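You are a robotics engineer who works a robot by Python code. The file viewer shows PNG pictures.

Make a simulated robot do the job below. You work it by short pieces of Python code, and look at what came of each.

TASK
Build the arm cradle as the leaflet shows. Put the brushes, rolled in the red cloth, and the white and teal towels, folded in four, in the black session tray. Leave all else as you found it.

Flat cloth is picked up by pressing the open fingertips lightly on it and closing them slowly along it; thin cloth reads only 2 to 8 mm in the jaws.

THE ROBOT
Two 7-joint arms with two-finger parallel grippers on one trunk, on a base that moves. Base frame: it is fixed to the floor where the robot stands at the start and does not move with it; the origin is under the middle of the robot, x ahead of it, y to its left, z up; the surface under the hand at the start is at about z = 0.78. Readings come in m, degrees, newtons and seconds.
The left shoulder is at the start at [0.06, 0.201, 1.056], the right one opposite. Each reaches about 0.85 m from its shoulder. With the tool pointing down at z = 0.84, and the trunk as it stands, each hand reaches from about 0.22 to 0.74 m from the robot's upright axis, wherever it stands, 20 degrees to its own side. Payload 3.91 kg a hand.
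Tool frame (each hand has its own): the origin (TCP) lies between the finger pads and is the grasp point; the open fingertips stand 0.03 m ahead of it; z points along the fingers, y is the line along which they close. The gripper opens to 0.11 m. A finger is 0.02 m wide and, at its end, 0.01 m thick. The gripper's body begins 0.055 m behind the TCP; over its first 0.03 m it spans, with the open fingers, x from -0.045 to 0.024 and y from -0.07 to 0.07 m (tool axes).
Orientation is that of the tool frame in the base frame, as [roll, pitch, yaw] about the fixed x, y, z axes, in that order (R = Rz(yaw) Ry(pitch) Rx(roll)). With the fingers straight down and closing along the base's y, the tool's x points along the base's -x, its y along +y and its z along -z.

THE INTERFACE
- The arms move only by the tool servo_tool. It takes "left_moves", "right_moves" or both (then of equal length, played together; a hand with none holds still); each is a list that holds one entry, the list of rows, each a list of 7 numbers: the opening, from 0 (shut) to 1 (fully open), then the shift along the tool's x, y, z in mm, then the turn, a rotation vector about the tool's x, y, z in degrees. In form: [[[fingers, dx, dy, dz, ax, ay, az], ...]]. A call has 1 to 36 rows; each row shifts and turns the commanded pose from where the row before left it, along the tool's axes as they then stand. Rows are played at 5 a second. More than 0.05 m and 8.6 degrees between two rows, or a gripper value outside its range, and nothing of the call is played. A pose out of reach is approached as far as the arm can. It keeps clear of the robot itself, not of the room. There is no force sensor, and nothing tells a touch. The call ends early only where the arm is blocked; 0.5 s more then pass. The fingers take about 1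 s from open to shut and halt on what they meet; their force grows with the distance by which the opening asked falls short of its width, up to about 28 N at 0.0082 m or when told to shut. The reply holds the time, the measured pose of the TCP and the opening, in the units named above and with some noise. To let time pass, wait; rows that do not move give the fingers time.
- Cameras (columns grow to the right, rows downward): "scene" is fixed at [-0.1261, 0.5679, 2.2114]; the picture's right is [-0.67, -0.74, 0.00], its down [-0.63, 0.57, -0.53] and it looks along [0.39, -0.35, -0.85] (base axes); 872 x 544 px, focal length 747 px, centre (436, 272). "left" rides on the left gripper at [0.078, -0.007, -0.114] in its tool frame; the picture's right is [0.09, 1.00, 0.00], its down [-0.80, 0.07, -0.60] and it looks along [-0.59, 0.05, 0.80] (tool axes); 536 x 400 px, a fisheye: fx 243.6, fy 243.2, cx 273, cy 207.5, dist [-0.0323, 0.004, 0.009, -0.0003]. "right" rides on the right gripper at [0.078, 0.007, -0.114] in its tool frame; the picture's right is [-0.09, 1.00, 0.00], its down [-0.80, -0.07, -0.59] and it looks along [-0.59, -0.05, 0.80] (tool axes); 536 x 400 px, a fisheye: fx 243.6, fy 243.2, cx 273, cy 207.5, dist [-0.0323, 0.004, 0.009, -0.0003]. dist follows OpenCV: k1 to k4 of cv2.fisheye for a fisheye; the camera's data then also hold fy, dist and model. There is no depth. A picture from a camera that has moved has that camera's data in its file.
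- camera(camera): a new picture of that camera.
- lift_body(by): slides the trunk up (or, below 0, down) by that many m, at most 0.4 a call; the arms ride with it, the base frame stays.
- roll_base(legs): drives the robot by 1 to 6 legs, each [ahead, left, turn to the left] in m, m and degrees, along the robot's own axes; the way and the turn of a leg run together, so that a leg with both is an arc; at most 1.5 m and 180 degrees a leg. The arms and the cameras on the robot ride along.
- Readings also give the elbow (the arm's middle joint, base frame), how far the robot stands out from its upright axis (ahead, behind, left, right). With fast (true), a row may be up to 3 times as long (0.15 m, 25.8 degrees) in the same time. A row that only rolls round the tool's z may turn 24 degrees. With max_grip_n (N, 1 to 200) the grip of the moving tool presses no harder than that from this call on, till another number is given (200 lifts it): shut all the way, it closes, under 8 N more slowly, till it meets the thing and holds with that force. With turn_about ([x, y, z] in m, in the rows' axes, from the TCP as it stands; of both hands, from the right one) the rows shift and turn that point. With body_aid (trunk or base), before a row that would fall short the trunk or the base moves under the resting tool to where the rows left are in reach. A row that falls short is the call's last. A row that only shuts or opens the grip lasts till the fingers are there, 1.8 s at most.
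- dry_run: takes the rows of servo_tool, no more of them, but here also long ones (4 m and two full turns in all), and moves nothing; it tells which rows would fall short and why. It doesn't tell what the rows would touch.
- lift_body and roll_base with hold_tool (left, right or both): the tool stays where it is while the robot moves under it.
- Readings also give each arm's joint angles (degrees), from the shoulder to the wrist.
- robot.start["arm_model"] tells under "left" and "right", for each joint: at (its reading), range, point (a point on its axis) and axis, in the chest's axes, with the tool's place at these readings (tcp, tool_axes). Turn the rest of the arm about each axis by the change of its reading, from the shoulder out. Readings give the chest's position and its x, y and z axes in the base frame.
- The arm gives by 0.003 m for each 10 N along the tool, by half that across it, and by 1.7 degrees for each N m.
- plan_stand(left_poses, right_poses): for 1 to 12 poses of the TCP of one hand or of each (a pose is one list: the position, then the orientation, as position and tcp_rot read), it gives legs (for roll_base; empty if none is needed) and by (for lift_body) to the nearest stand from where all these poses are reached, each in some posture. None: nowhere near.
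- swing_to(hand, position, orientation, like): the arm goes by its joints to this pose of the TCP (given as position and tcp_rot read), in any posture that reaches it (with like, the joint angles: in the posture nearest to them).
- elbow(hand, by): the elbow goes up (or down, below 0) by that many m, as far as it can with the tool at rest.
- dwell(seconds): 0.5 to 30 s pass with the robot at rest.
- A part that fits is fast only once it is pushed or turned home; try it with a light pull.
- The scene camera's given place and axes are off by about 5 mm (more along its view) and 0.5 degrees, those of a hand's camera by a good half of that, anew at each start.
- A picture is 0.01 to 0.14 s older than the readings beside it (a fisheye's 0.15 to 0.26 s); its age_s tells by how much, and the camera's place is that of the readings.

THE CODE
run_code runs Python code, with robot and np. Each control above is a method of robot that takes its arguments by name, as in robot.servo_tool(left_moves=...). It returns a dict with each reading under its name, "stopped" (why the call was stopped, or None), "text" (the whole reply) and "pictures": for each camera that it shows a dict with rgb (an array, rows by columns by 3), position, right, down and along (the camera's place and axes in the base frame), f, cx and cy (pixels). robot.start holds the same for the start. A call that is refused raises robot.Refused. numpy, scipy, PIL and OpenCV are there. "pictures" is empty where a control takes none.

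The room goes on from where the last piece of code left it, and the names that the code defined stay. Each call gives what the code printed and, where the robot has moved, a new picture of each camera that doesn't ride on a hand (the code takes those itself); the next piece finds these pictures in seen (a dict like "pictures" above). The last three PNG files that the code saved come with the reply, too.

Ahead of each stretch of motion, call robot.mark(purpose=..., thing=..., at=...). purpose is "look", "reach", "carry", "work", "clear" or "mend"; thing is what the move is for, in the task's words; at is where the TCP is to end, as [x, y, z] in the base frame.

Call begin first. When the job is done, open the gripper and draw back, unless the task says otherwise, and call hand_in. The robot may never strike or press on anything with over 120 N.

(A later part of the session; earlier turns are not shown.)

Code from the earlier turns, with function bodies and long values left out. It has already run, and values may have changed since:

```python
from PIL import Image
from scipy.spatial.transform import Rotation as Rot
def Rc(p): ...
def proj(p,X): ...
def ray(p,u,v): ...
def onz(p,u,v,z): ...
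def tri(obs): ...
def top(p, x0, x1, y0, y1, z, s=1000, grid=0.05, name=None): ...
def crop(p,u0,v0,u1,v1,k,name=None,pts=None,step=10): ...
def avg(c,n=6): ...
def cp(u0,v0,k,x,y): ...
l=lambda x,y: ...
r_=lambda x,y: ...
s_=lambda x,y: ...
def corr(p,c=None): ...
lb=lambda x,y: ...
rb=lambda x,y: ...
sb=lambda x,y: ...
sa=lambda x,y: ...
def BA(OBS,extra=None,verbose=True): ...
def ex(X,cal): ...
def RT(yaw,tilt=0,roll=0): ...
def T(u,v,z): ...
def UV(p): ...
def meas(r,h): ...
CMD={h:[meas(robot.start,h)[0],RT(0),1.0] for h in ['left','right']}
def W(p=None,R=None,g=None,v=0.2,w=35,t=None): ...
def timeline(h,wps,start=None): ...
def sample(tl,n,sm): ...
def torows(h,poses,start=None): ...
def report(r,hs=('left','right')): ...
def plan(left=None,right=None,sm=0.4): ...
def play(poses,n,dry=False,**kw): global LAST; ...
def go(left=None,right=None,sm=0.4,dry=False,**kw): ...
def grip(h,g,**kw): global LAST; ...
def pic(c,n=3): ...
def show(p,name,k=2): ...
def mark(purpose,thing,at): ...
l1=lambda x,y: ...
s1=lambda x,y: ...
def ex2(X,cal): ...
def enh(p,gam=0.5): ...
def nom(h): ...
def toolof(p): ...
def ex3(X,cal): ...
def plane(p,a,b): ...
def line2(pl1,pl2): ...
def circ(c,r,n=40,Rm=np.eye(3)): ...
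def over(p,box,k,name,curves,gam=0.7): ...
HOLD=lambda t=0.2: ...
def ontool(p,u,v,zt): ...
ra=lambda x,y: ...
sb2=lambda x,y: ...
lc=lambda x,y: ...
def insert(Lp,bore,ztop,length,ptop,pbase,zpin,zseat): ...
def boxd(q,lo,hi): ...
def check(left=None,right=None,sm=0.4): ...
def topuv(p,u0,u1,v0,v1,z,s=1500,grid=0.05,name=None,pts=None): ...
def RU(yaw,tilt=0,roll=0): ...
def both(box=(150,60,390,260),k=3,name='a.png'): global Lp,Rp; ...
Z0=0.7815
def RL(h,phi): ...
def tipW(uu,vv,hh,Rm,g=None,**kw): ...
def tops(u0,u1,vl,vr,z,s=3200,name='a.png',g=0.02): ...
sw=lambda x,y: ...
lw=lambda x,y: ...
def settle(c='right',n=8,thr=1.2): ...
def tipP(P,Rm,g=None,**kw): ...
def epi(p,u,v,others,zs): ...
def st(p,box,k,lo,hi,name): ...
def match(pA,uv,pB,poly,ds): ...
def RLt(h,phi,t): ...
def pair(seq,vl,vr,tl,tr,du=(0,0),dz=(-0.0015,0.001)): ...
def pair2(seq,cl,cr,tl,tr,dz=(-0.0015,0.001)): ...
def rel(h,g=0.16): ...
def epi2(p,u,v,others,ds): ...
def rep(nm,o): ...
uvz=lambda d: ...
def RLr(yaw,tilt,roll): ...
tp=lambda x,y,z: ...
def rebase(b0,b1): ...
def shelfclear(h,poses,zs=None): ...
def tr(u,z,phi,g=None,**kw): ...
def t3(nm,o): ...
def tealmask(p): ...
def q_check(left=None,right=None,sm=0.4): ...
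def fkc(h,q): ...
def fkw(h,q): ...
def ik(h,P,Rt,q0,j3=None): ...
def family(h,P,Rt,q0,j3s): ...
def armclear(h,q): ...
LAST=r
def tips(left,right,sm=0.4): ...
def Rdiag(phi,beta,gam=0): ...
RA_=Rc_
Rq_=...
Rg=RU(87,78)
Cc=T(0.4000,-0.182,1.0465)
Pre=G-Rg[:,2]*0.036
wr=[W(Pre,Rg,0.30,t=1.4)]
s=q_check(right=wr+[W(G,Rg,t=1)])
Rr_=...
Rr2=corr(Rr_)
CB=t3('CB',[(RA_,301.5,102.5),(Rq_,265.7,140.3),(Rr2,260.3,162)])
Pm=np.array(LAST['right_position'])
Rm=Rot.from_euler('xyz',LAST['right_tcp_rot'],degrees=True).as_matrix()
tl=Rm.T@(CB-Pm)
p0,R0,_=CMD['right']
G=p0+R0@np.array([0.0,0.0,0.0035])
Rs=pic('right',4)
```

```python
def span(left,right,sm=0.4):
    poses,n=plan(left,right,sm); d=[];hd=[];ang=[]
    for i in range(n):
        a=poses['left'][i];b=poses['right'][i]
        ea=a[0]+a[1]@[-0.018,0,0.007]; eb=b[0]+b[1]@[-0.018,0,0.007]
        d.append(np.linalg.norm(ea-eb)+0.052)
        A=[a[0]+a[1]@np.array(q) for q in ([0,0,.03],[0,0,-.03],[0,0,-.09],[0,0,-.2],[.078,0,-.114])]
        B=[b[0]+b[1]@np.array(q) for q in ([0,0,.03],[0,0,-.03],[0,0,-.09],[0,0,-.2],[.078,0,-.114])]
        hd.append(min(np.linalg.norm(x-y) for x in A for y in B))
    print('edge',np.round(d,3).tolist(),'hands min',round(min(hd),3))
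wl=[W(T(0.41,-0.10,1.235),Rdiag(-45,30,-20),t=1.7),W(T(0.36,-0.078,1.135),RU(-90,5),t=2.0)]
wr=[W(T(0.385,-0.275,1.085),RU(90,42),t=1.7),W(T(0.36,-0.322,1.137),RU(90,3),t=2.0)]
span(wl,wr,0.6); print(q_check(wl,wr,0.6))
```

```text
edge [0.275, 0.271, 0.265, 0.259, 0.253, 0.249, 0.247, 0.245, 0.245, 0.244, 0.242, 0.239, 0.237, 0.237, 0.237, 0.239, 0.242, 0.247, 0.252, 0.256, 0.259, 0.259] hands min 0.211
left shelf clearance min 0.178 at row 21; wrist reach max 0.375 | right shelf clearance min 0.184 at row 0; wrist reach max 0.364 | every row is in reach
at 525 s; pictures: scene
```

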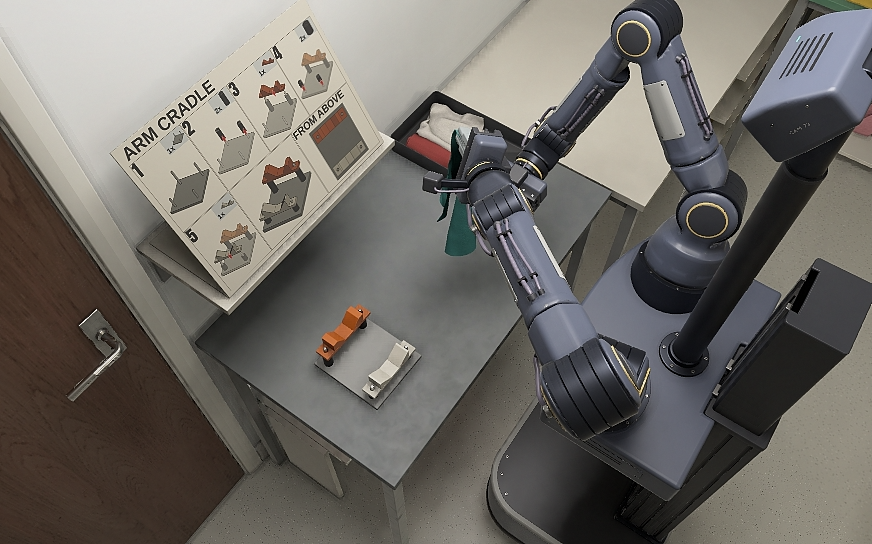

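```python
wl=[W(T(0.41,-0.095,1.235),Rdiag(-45,30,-20),t=1.7),W(T(0.34,-0.074,1.125),RU(-90,5),t=2.1)]
wr=[W(T(0.38,-0.28,1.09),RU(90,42),t=1.7),W(T(0.34,-0.326,1.1275),RU(90,3),t=2.1)]
span(wl,wr,0.6); s=q_check(wl,wr,0.6); print(s)
if 'every row' in s:
    mark('work','teal towel',wr[-1]['p'])
    go(wl,wr,0.6); settle('right')
    Sp=pic('scene',3); both((170,10,380,250),3)
    crop(enh(Sp,.8),440,100,640,320,4,'b.png',step=20)
```

```text
edge [0.275, 0.271, 0.265, 0.258, 0.253, 0.25, 0.248, 0.247, 0.248, 0.248, 0.248, 0.246, 0.244, 0.244, 0.245, 0.246, 0.249, 0.253, 0.258, 0.263, 0.266, 0.267] hands min 0.216
left shelf clearance min 0.196 at row 0; wrist reach max 0.364 | right shelf clearance min 0.185 at row 0; wrist reach max 0.342 | every row is in reach
left p [0.3478 0.0017 1.1261] uv [ 0.3393 -0.0766] err mm [-0.1 -2.7  1.1] rot err [0.27 0.17 0.19] w 0.0019 elbow [0.0882, 0.1391, 1.4628] q [-29.5, 11.7, -0.8, 114.5, -15.1, 62.2, -53.3]
right p [ 0.4016 -0.2386  1.1259] uv [ 0.3376 -0.3228] err mm [-3.   2.6 -1.6] rot err [ 0.05  0.22 -0.49] w 0.0018 elbow [0.126, -0.2731, 1.4717] q [-89.0, 32.5, -90.8, 117.1, -162.6, -64.0, 81.1]
t 530.6 stopped None chest [0.0369, -0.1642, 1.1405]
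settle 2 0
at 531 s; pictures: scene, a.png, b.png
```

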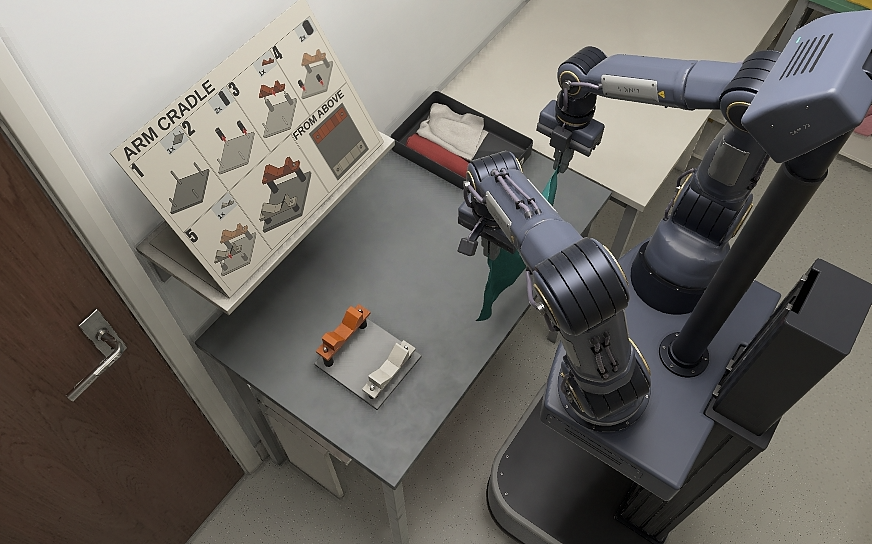

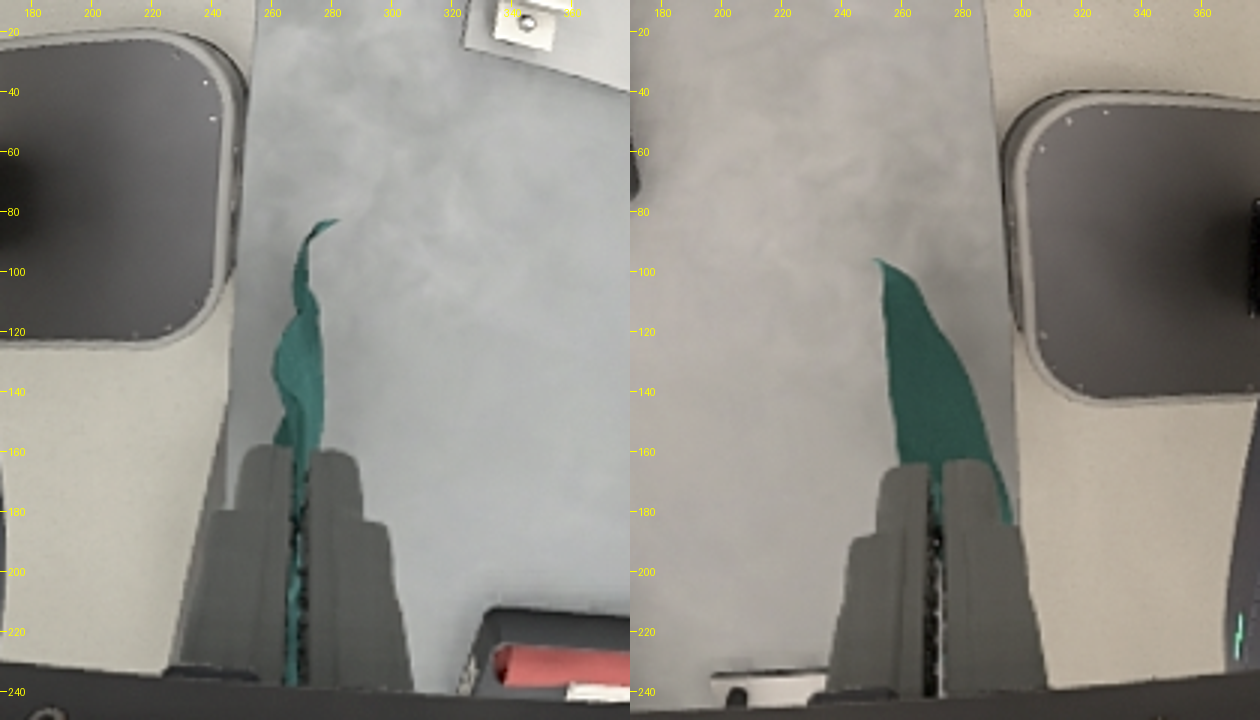

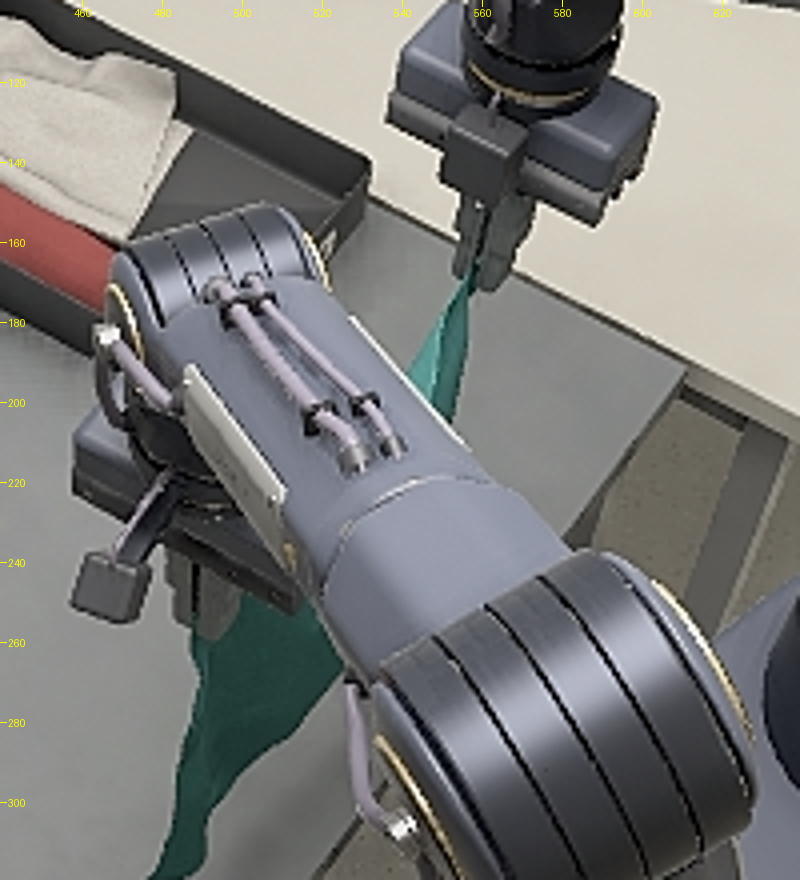

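```python
vl,vr=-0.074,-0.325
r1=[(0.255,0.305,12,None,1.1)]
r2=[(0.252,0.212,12,None,0.9),(0.33,0.208,8,None,0.8),(0.49,0.205,-2,None,1.5),(0.525,0.165,-6,None,0.5),(0.532,0.128,-10,None,0.5)]
for tr_ in (3,8):
    wl,wr=pair(r1+r2,vl,vr,6,tr_); print(tr_,q_check(wl,wr))
```

```text
3 left shelf clearance min 0.048 at row 23; wrist reach max 0.451 | right shelf clearance min 0.123 at row 23; wrist reach max 0.443 | every row is in reach
8 left shelf clearance min 0.048 at row 23; wrist reach max 0.451 | right shelf clearance min 0.132 at row 23; wrist reach max 0.442 | every row is in reach
at 531 s; pictures: scene
```

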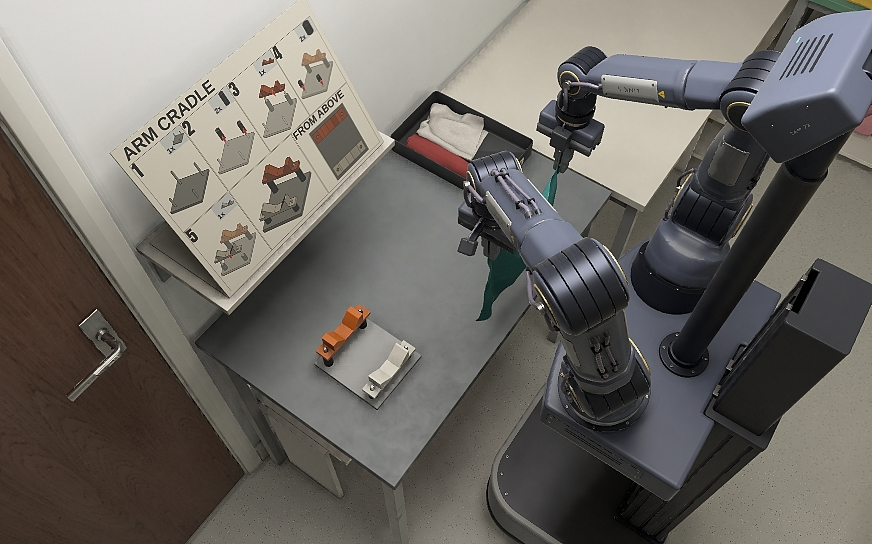

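```python
wl,wr=pair([(0.252,0.305,12,None,1.2)],vl,vr,6,3)
mark('work','teal towel',wr[-1]['p'])
go(wl,wr,0.6); settle('right')
both((170,10,380,250),3)
```

```text
left p [ 0.2626 -0.0172  1.0907] uv [ 0.252  -0.0758] err mm [-0.5 -2.5  0.8] rot err [ 0.18 -0.02 -0.05] w 0.0019 elbow [0.0753, 0.1416, 1.4646] q [-29.5, 9.3, 0.6, 126.4, -6.9, 61.9, -53.2]
right p [ 0.3166 -0.2587  1.09  ] uv [ 0.2503 -0.3233] err mm [-3.1  1.3 -2.4] rot err [-0.09  0.27 -0.66] w 0.0018 elbow [0.0932, -0.1944, 1.4415] q [-92.2, 48.3, -101.1, 128.9, -151.2, -74.2, 65.0]
t 533.5 stopped None chest [0.0367, -0.164, 1.1408]
settle 2 0
at 536 s; pictures: scene, a.png
```

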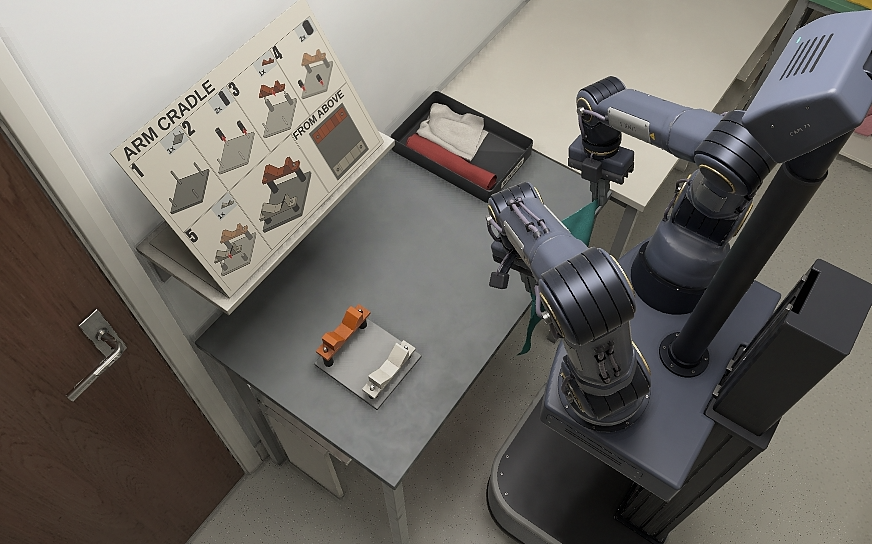

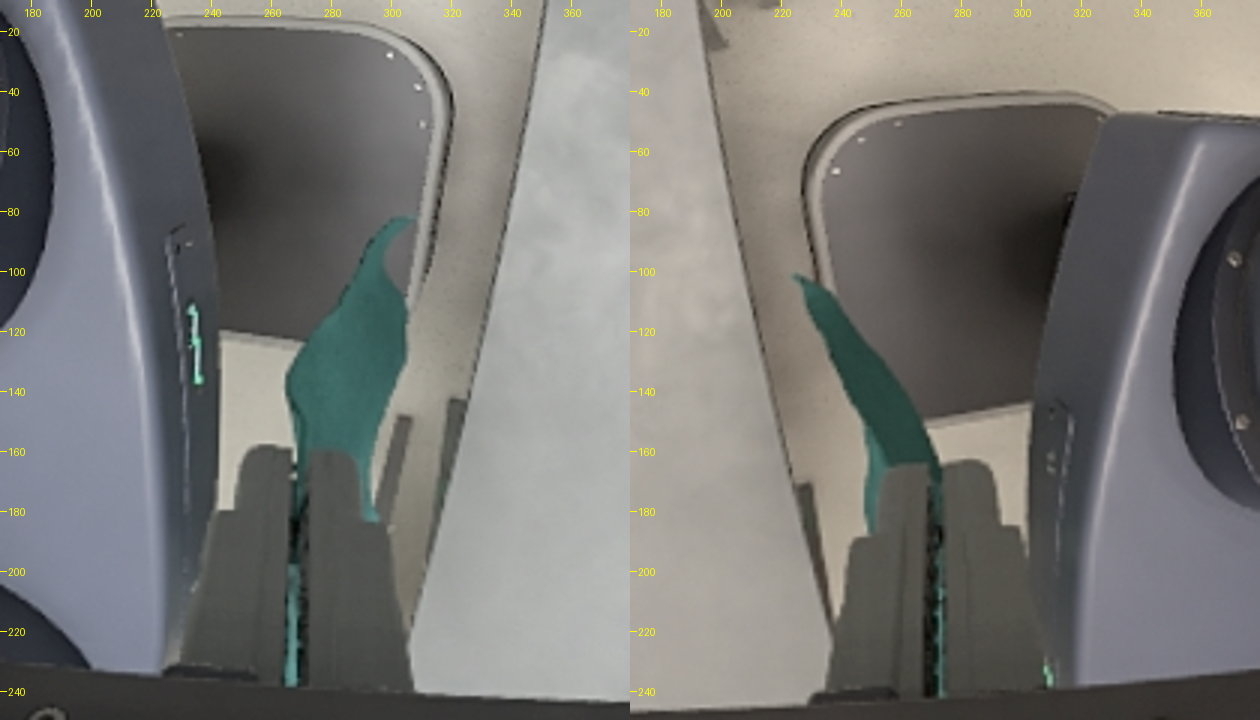

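```python
wl,wr=pair(r2,vl,vr,6,3)
s=q_check(wl,wr); print(s)
if 'every row' in s:
    mark('work','teal towel',wr[-1]['p'])
    go(wl,wr); settle('right')
    Lp=pic('left',3);Rp=pic('right',3);Sp=pic('scene',3)
    tops(0.27,0.56,(-0.20,-0.02),(-0.38,-0.20),Z0+0.002,s=3200,name='a.png')
    Image.fromarray(np.hstack([np.array(crop(enh(q,.8),60,0,480,260,2,step=20)) for q in (Lp,Rp)])).save('b.png')
```

```text
left shelf clearance min 0.049 at row 17; wrist reach max 0.452 | right shelf clearance min 0.123 at row 18; wrist reach max 0.444 | every row is in reach
left p [0.5339 0.0467 0.9133] uv [ 0.5307 -0.0746] err mm [-0.2 -1.2  0.4] rot err [ 0.21 -0.    0.35] w 0.0019 elbow [0.3006, 0.1051, 1.3569] q [-15.6, 52.9, -8.3, 93.8, -19.8, 27.5, -64.1]
right p [ 0.5876 -0.1979  0.9134] uv [ 0.528 -0.325] err mm [-3.1 -0.5 -2. ] rot err [-0.27  0.05 -0.42] w 0.0018 elbow [0.3347, -0.1424, 1.3261] q [-41.5, 69.1, -60.4, 96.2, -118.6, -41.2, 50.1]
t 540.6 stopped None chest [0.0384, -0.1642, 1.1412]
settle 1 0
at 541 s; pictures: scene, a.png, b.png
```

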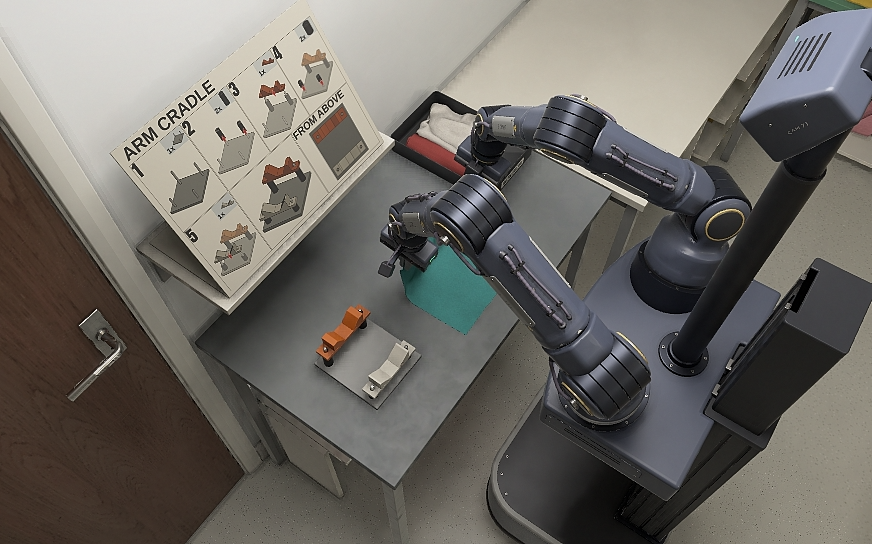

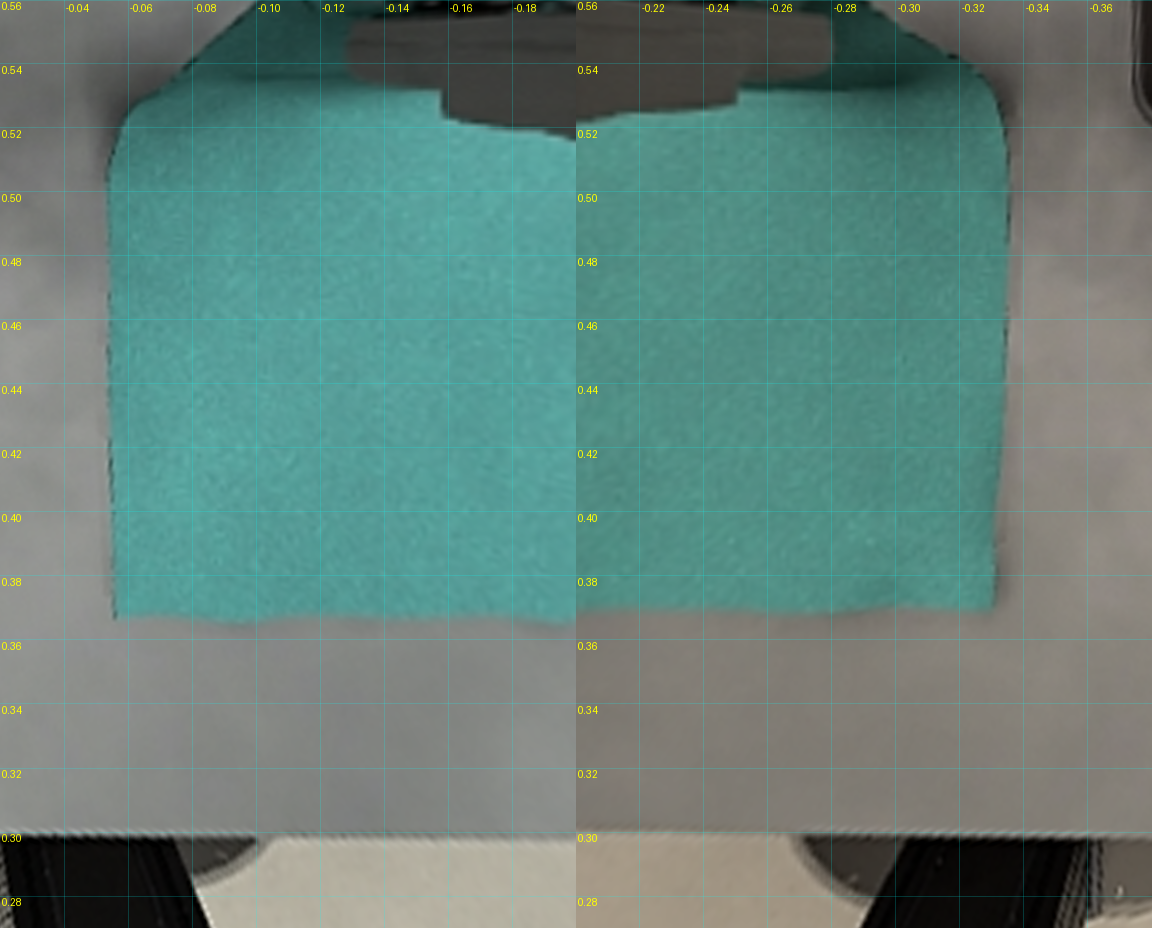

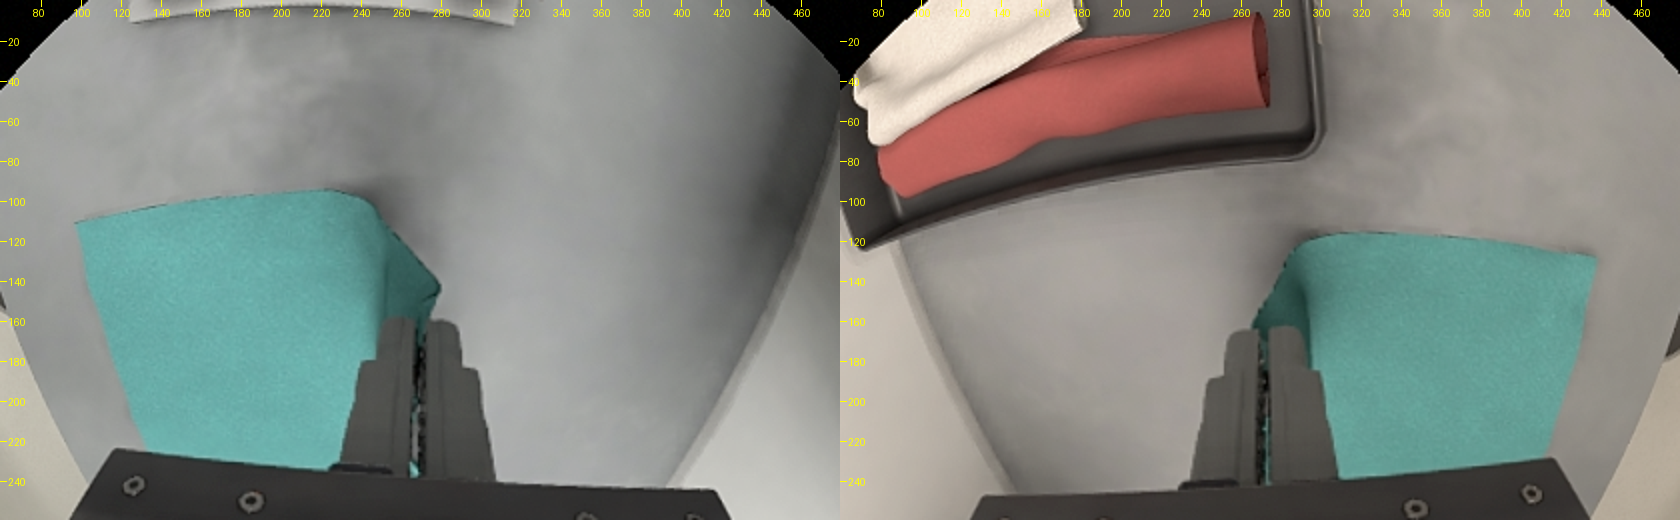

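```python
back=[(0.105,0.130,-16,None,0.6),(0.056,0.100,-26,None,0.6),(0.025,0.058,-33,None,0.6),(0.013,0.028,-36,None,0.6)]
cl=(0.3675,-0.0645); cr=(0.373,-0.3215)
wl,wr=pair2(back,cl,cr,6,3,dz=(-0.0005,0.0015))
s=q_check(wl,wr); print(s)
if 'every row' in s:
    mark('work','teal towel',wr[-1]['p'])
    go(wl,wr); settle('right')
    Lp=pic('left',3);Rp=pic('right',3);Sp=pic('scene',3)
    tops(0.32,0.56,(-0.20,-0.02),(-0.38,-0.20),Z0+0.003,s=3200,name='a.png')
    Image.fromarray(np.hstack([np.array(crop(enh(q,.8),120,60,420,260,3,step=20)) for q in (Lp,Rp)])).save('b.png')
```

```text
left shelf clearance min 0.082 at row 0; wrist reach max 0.440 | right shelf clearance min 0.141 at row 0; wrist reach max 0.432 | every row is in reach
left p [0.3821 0.0214 0.8131] uv [ 0.3771 -0.0651] err mm [-0.2 -1.2  0.1] rot err [0.03 0.16 0.12] w 0.0019 elbow [0.3592, 0.0631, 1.2714] q [-17.3, 72.0, -10.2, 131.7, 12.5, -56.1, -91.7]
right p [ 0.4439 -0.2263  0.8138] uv [ 0.3816 -0.3204] err mm [-1.7  1.  -1.2] rot err [-0.06  0.13 -0.56] w 0.0018 elbow [0.2862, -0.0521, 1.2044] q [-51.0, 94.8, -47.4, 133.0, -10.1, -58.2, -31.4]
t 545.0 stopped None chest [0.0375, -0.1628, 1.1405]
settle 2 0
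at 545 s; pictures: scene, a.png, b.png
```

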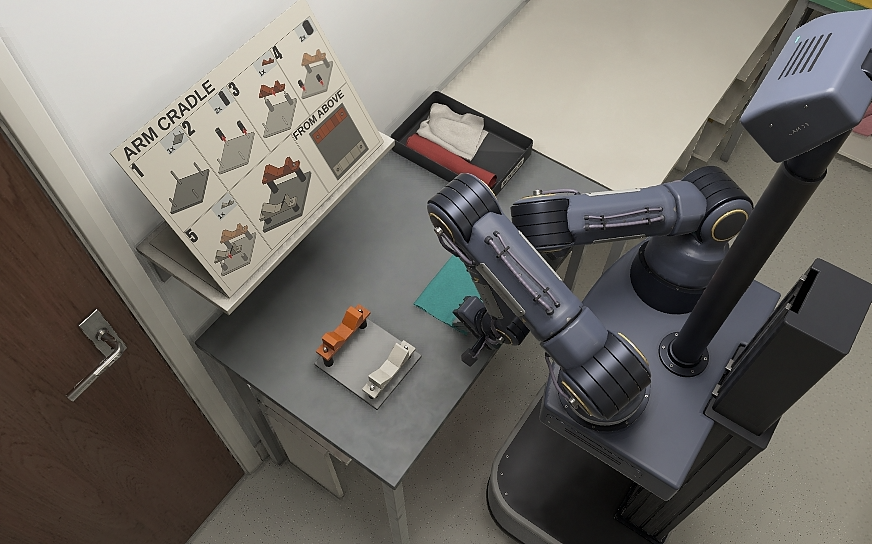

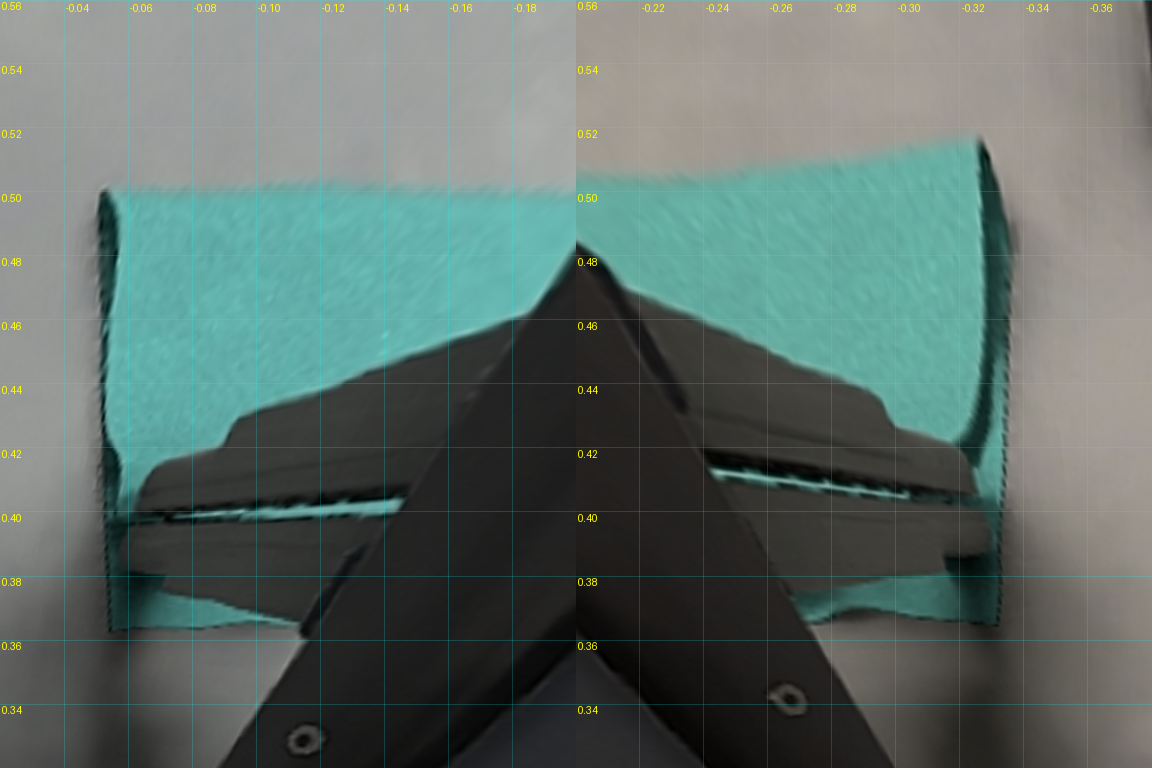

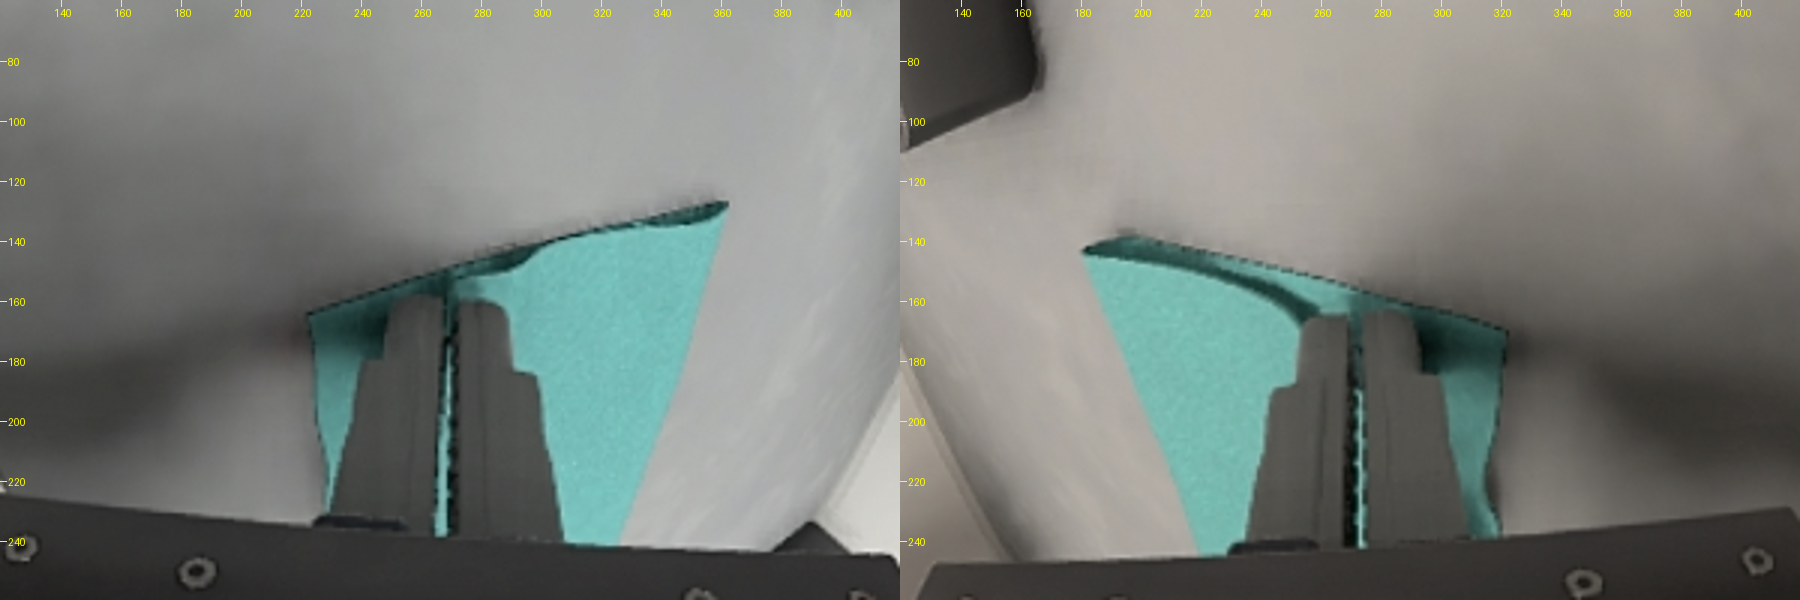

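```python
wl=rel('left')+[W(T(0.38,-0.03,0.92),RLt('left',-20,8),0.16,t=0.9),W(T(0.42,0.0,0.99),RU(-70,20),0.16,t=1.4)]
wr=rel('right')+[W(T(0.385,-0.29,0.91),RU(62,10),0.3,t=1.1),W(T(0.43,-0.206,0.91),RU(0,2),0.42,t=1.8)]
print(q_check(wl,wr))
for j3 in (-60,-40,-20,0):
    q,c=ik('right',T(0.43,-0.206,0.812),RU(0,0),LAST['right_joint angles'],j3); print(j3,np.round(q),round(c,4))
```

```text
left shelf clearance min 0.122 at row 20; wrist reach max 0.343 | right shelf clearance min 0.158 at row 24; wrist reach max 0.400 | every row is in reach
-60 [-60.  94. -60.  99.  79.  49. -30.] 0.0
-40 [-47.  78. -40.  99.  51.  29. -16.] 0.0
-20 [-32.  70. -20.  99.   1.  21.  23.] 0.0
0 [-16.  67.   0.  99. -45.  27.  60.] 0.0
at 545 s; pictures: scene
```

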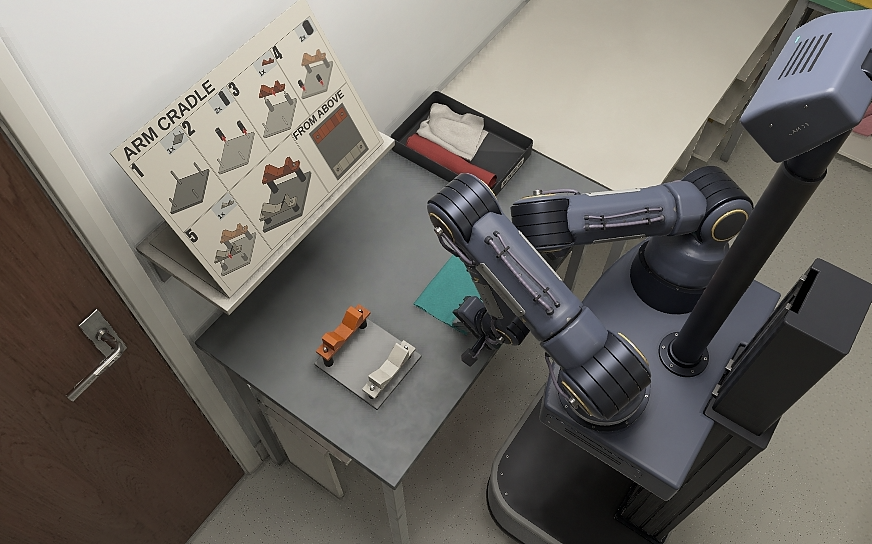

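```python
mark('clear','teal towel',wr[2]['p'])
go(wl[:3],wr[:3])
Lp=pic('left',2);Rp=pic('right',2)
Image.fromarray(np.hstack([np.array(crop(enh(q,.8),150,60,390,260,3,step=20)) for q in (Lp,Rp)])).save('b.png')
```

```text
left p [0.3645 0.0211 0.8564] uv [ 0.3599 -0.0614] err mm [-0.2 -1.7  1.6] rot err [-0.14 -0.07  0.04] w 0.0179 elbow [0.3377, 0.064, 1.3161] q [-20.4, 64.4, -10.1, 139.0, 14.1, -55.6, -91.3]
right p [ 0.4272 -0.233   0.8558] uv [ 0.3638 -0.3231] err mm [-2.2  0.2 -1.1] rot err [-0.01  0.34 -0.35] w 0.0177 elbow [0.2741, -0.0596, 1.2498] q [-54.0, 87.6, -50.3, 140.2, -14.5, -58.2, -32.0]
t 547.4 stopped None chest [0.0372, -0.1629, 1.1406]
at 547 s; pictures: scene, b.png
```

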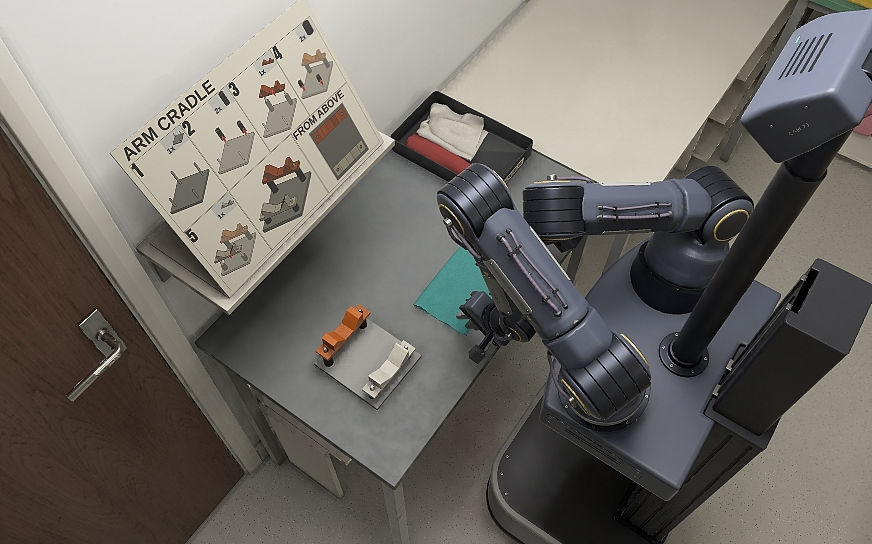

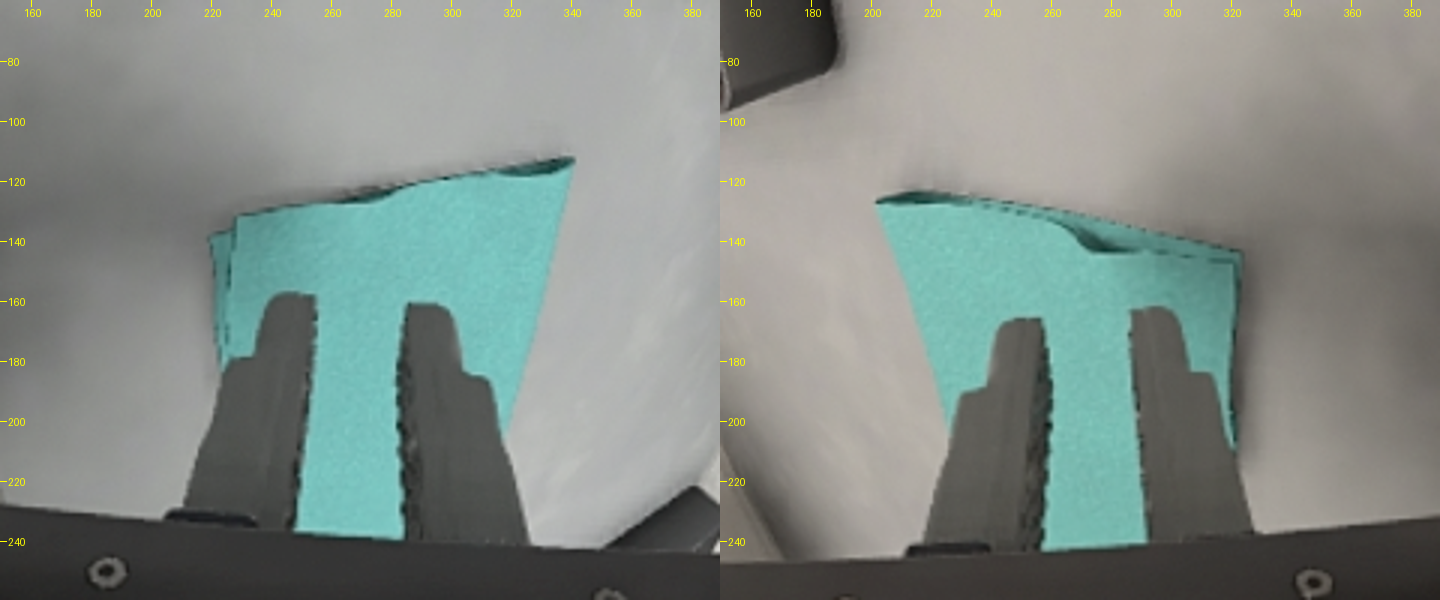

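```python
wl=[W(T(0.37,-0.035,0.92),RLt('left',-20,8),0.16,t=0.8),W(T(0.40,0.02,0.99),RU(-70,20),0.16,t=1.4)]
wr=[W(T(0.385,-0.29,0.90),RU(62,10),0.3,t=1.0),W(T(0.433,-0.205,0.90),RU(0,2),0.42,t=1.8)]
s=q_check(wl,wr); print(s)
if 'every row' in s:
    mark('reach','teal towel',T(0.433,-0.205,0.8112))
    go(wl,wr)
    Lp=pic('left',2);Rp=pic('right',3);Sp=pic('scene',3)
    topuv(Rp,0.33,0.54,-0.37,-0.02,Z0+0.004,s=3400,grid=0.02,name='a.png')
    topuv(Lp,0.33,0.54,-0.37,-0.02,Z0+0.004,s=3400,grid=0.02,name='b.png')
```

```text
left shelf clearance min 0.142 at row 12; wrist reach max 0.326 | right shelf clearance min 0.155 at row 17; wrist reach max 0.404 | every row is in reach
left p [0.3849 0.1064 0.9919] uv [0.399  0.0171] err mm [-0.3 -3.1  1.9] rot err [ 0.14 -0.02  0.03] w 0.0179 elbow [0.1679, 0.1459, 1.4439] q [-15.3, 25.1, -24.8, 120.8, 19.5, 30.6, -94.4]
right p [ 0.4657 -0.1016  0.8978] uv [ 0.4309 -0.2038] err mm [-2.3  0.7 -2.2] rot err [-0.31  0.03 -0.61] w 0.0467 elbow [0.3643, -0.2345, 1.3701] q [-29.0, 54.8, -10.1, 103.6, -22.9, 30.2, 43.9]
t 551.8 stopped None chest [0.0375, -0.1626, 1.1407]
at 552 s; pictures: scene, a.png, b.png
```

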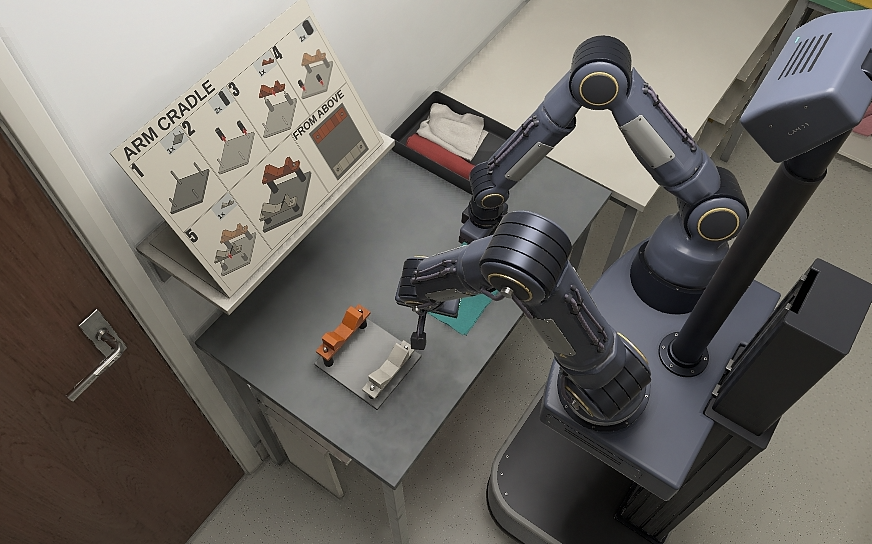

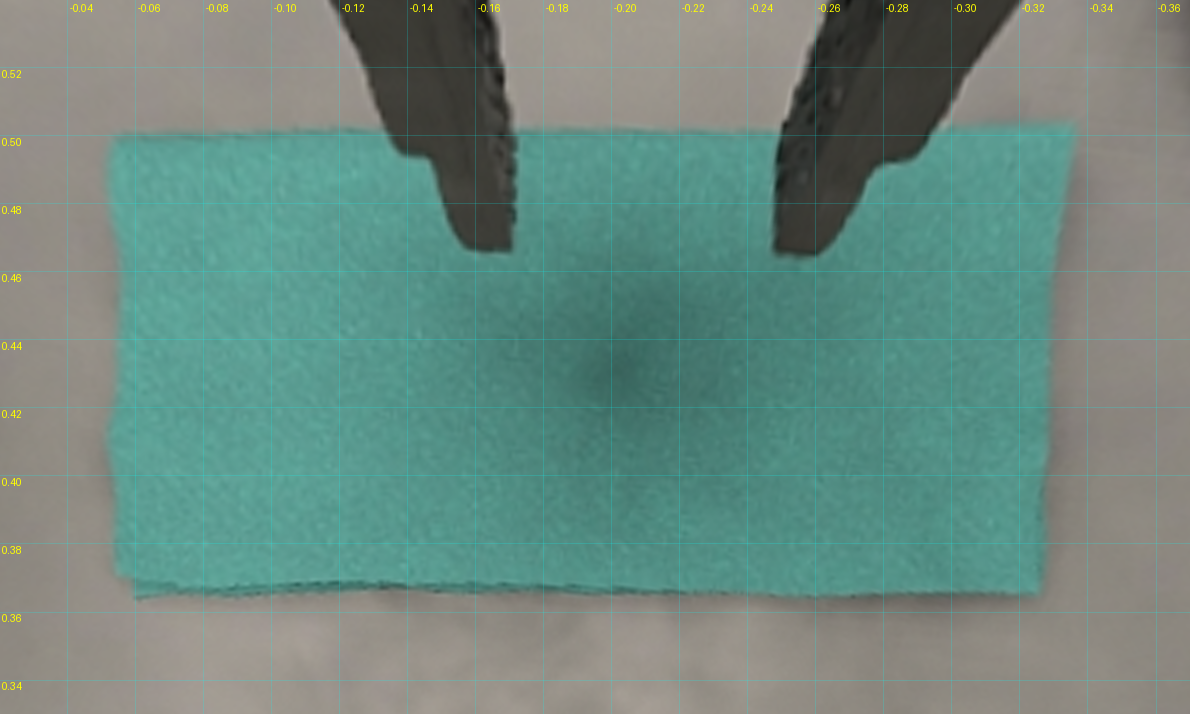

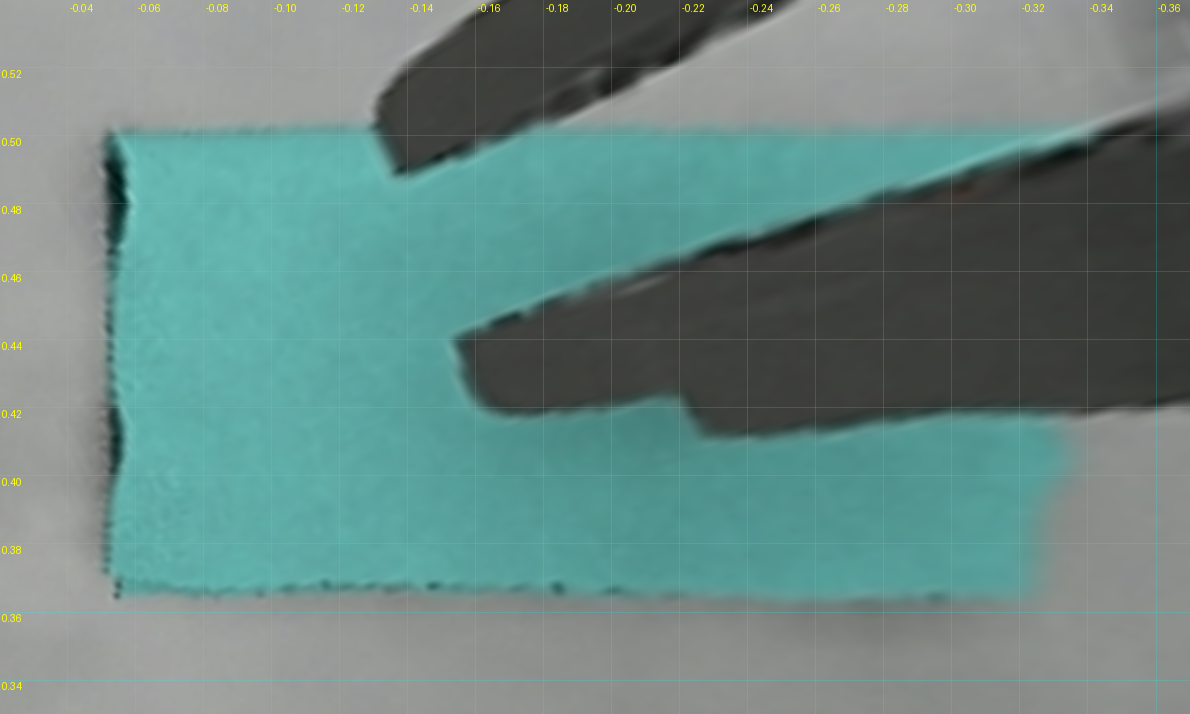

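```python
Rg=RU(0,0); Pp=T(0.4355,-0.199,0.8115)
wr=[W(Pp+[0,0,0.02],Rg,0.42,v=0.09),W(Pp,Rg,0.42,v=0.03),HOLD(.3)]
s=q_check(right=wr); print(s)
mark('reach','teal towel',Pp)
go(right=wr)
mark('work','teal towel',Pp)
go(right=[W(Pp,Rg,0.0,t=1.7),HOLD(.4)],max_grip_n=20)
Lp=pic('left',2);Rp=pic('right',3)
crop(enh(Rp,.8),120,60,420,260,4,'a.png',step=20); crop(enh(Lp,.8),120,40,420,260,4,'b.png',step=20)
```

```text
right shelf clearance min 0.155 at row 1; wrist reach max 0.432 | every row is in reach
right p [ 0.4682 -0.0944  0.8112] uv [ 0.435  -0.1973] err mm [-0.9  1.5 -0.3] rot err [ 0.12 -0.08 -0.5 ] w 0.0465 elbow [0.3958, -0.2012, 1.3034] q [-25.6, 68.5, -10.5, 97.4, -22.9, 23.3, 43.5]
t 554.2 stopped None chest [0.0372, -0.1625, 1.1408]
right p [ 0.4681 -0.0942  0.8112] uv [ 0.4349 -0.1971] err mm [-1.   1.7 -0.3] rot err [ 0.02 -0.1  -0.5 ] w 0.0114 elbow [0.3958, -0.2012, 1.3034] q [-25.7, 68.5, -10.6, 97.3, -22.8, 23.4, 43.5]
t 558.8 stopped None chest [0.0373, -0.1625, 1.1408]
at 559 s; pictures: scene, a.png, b.png
```

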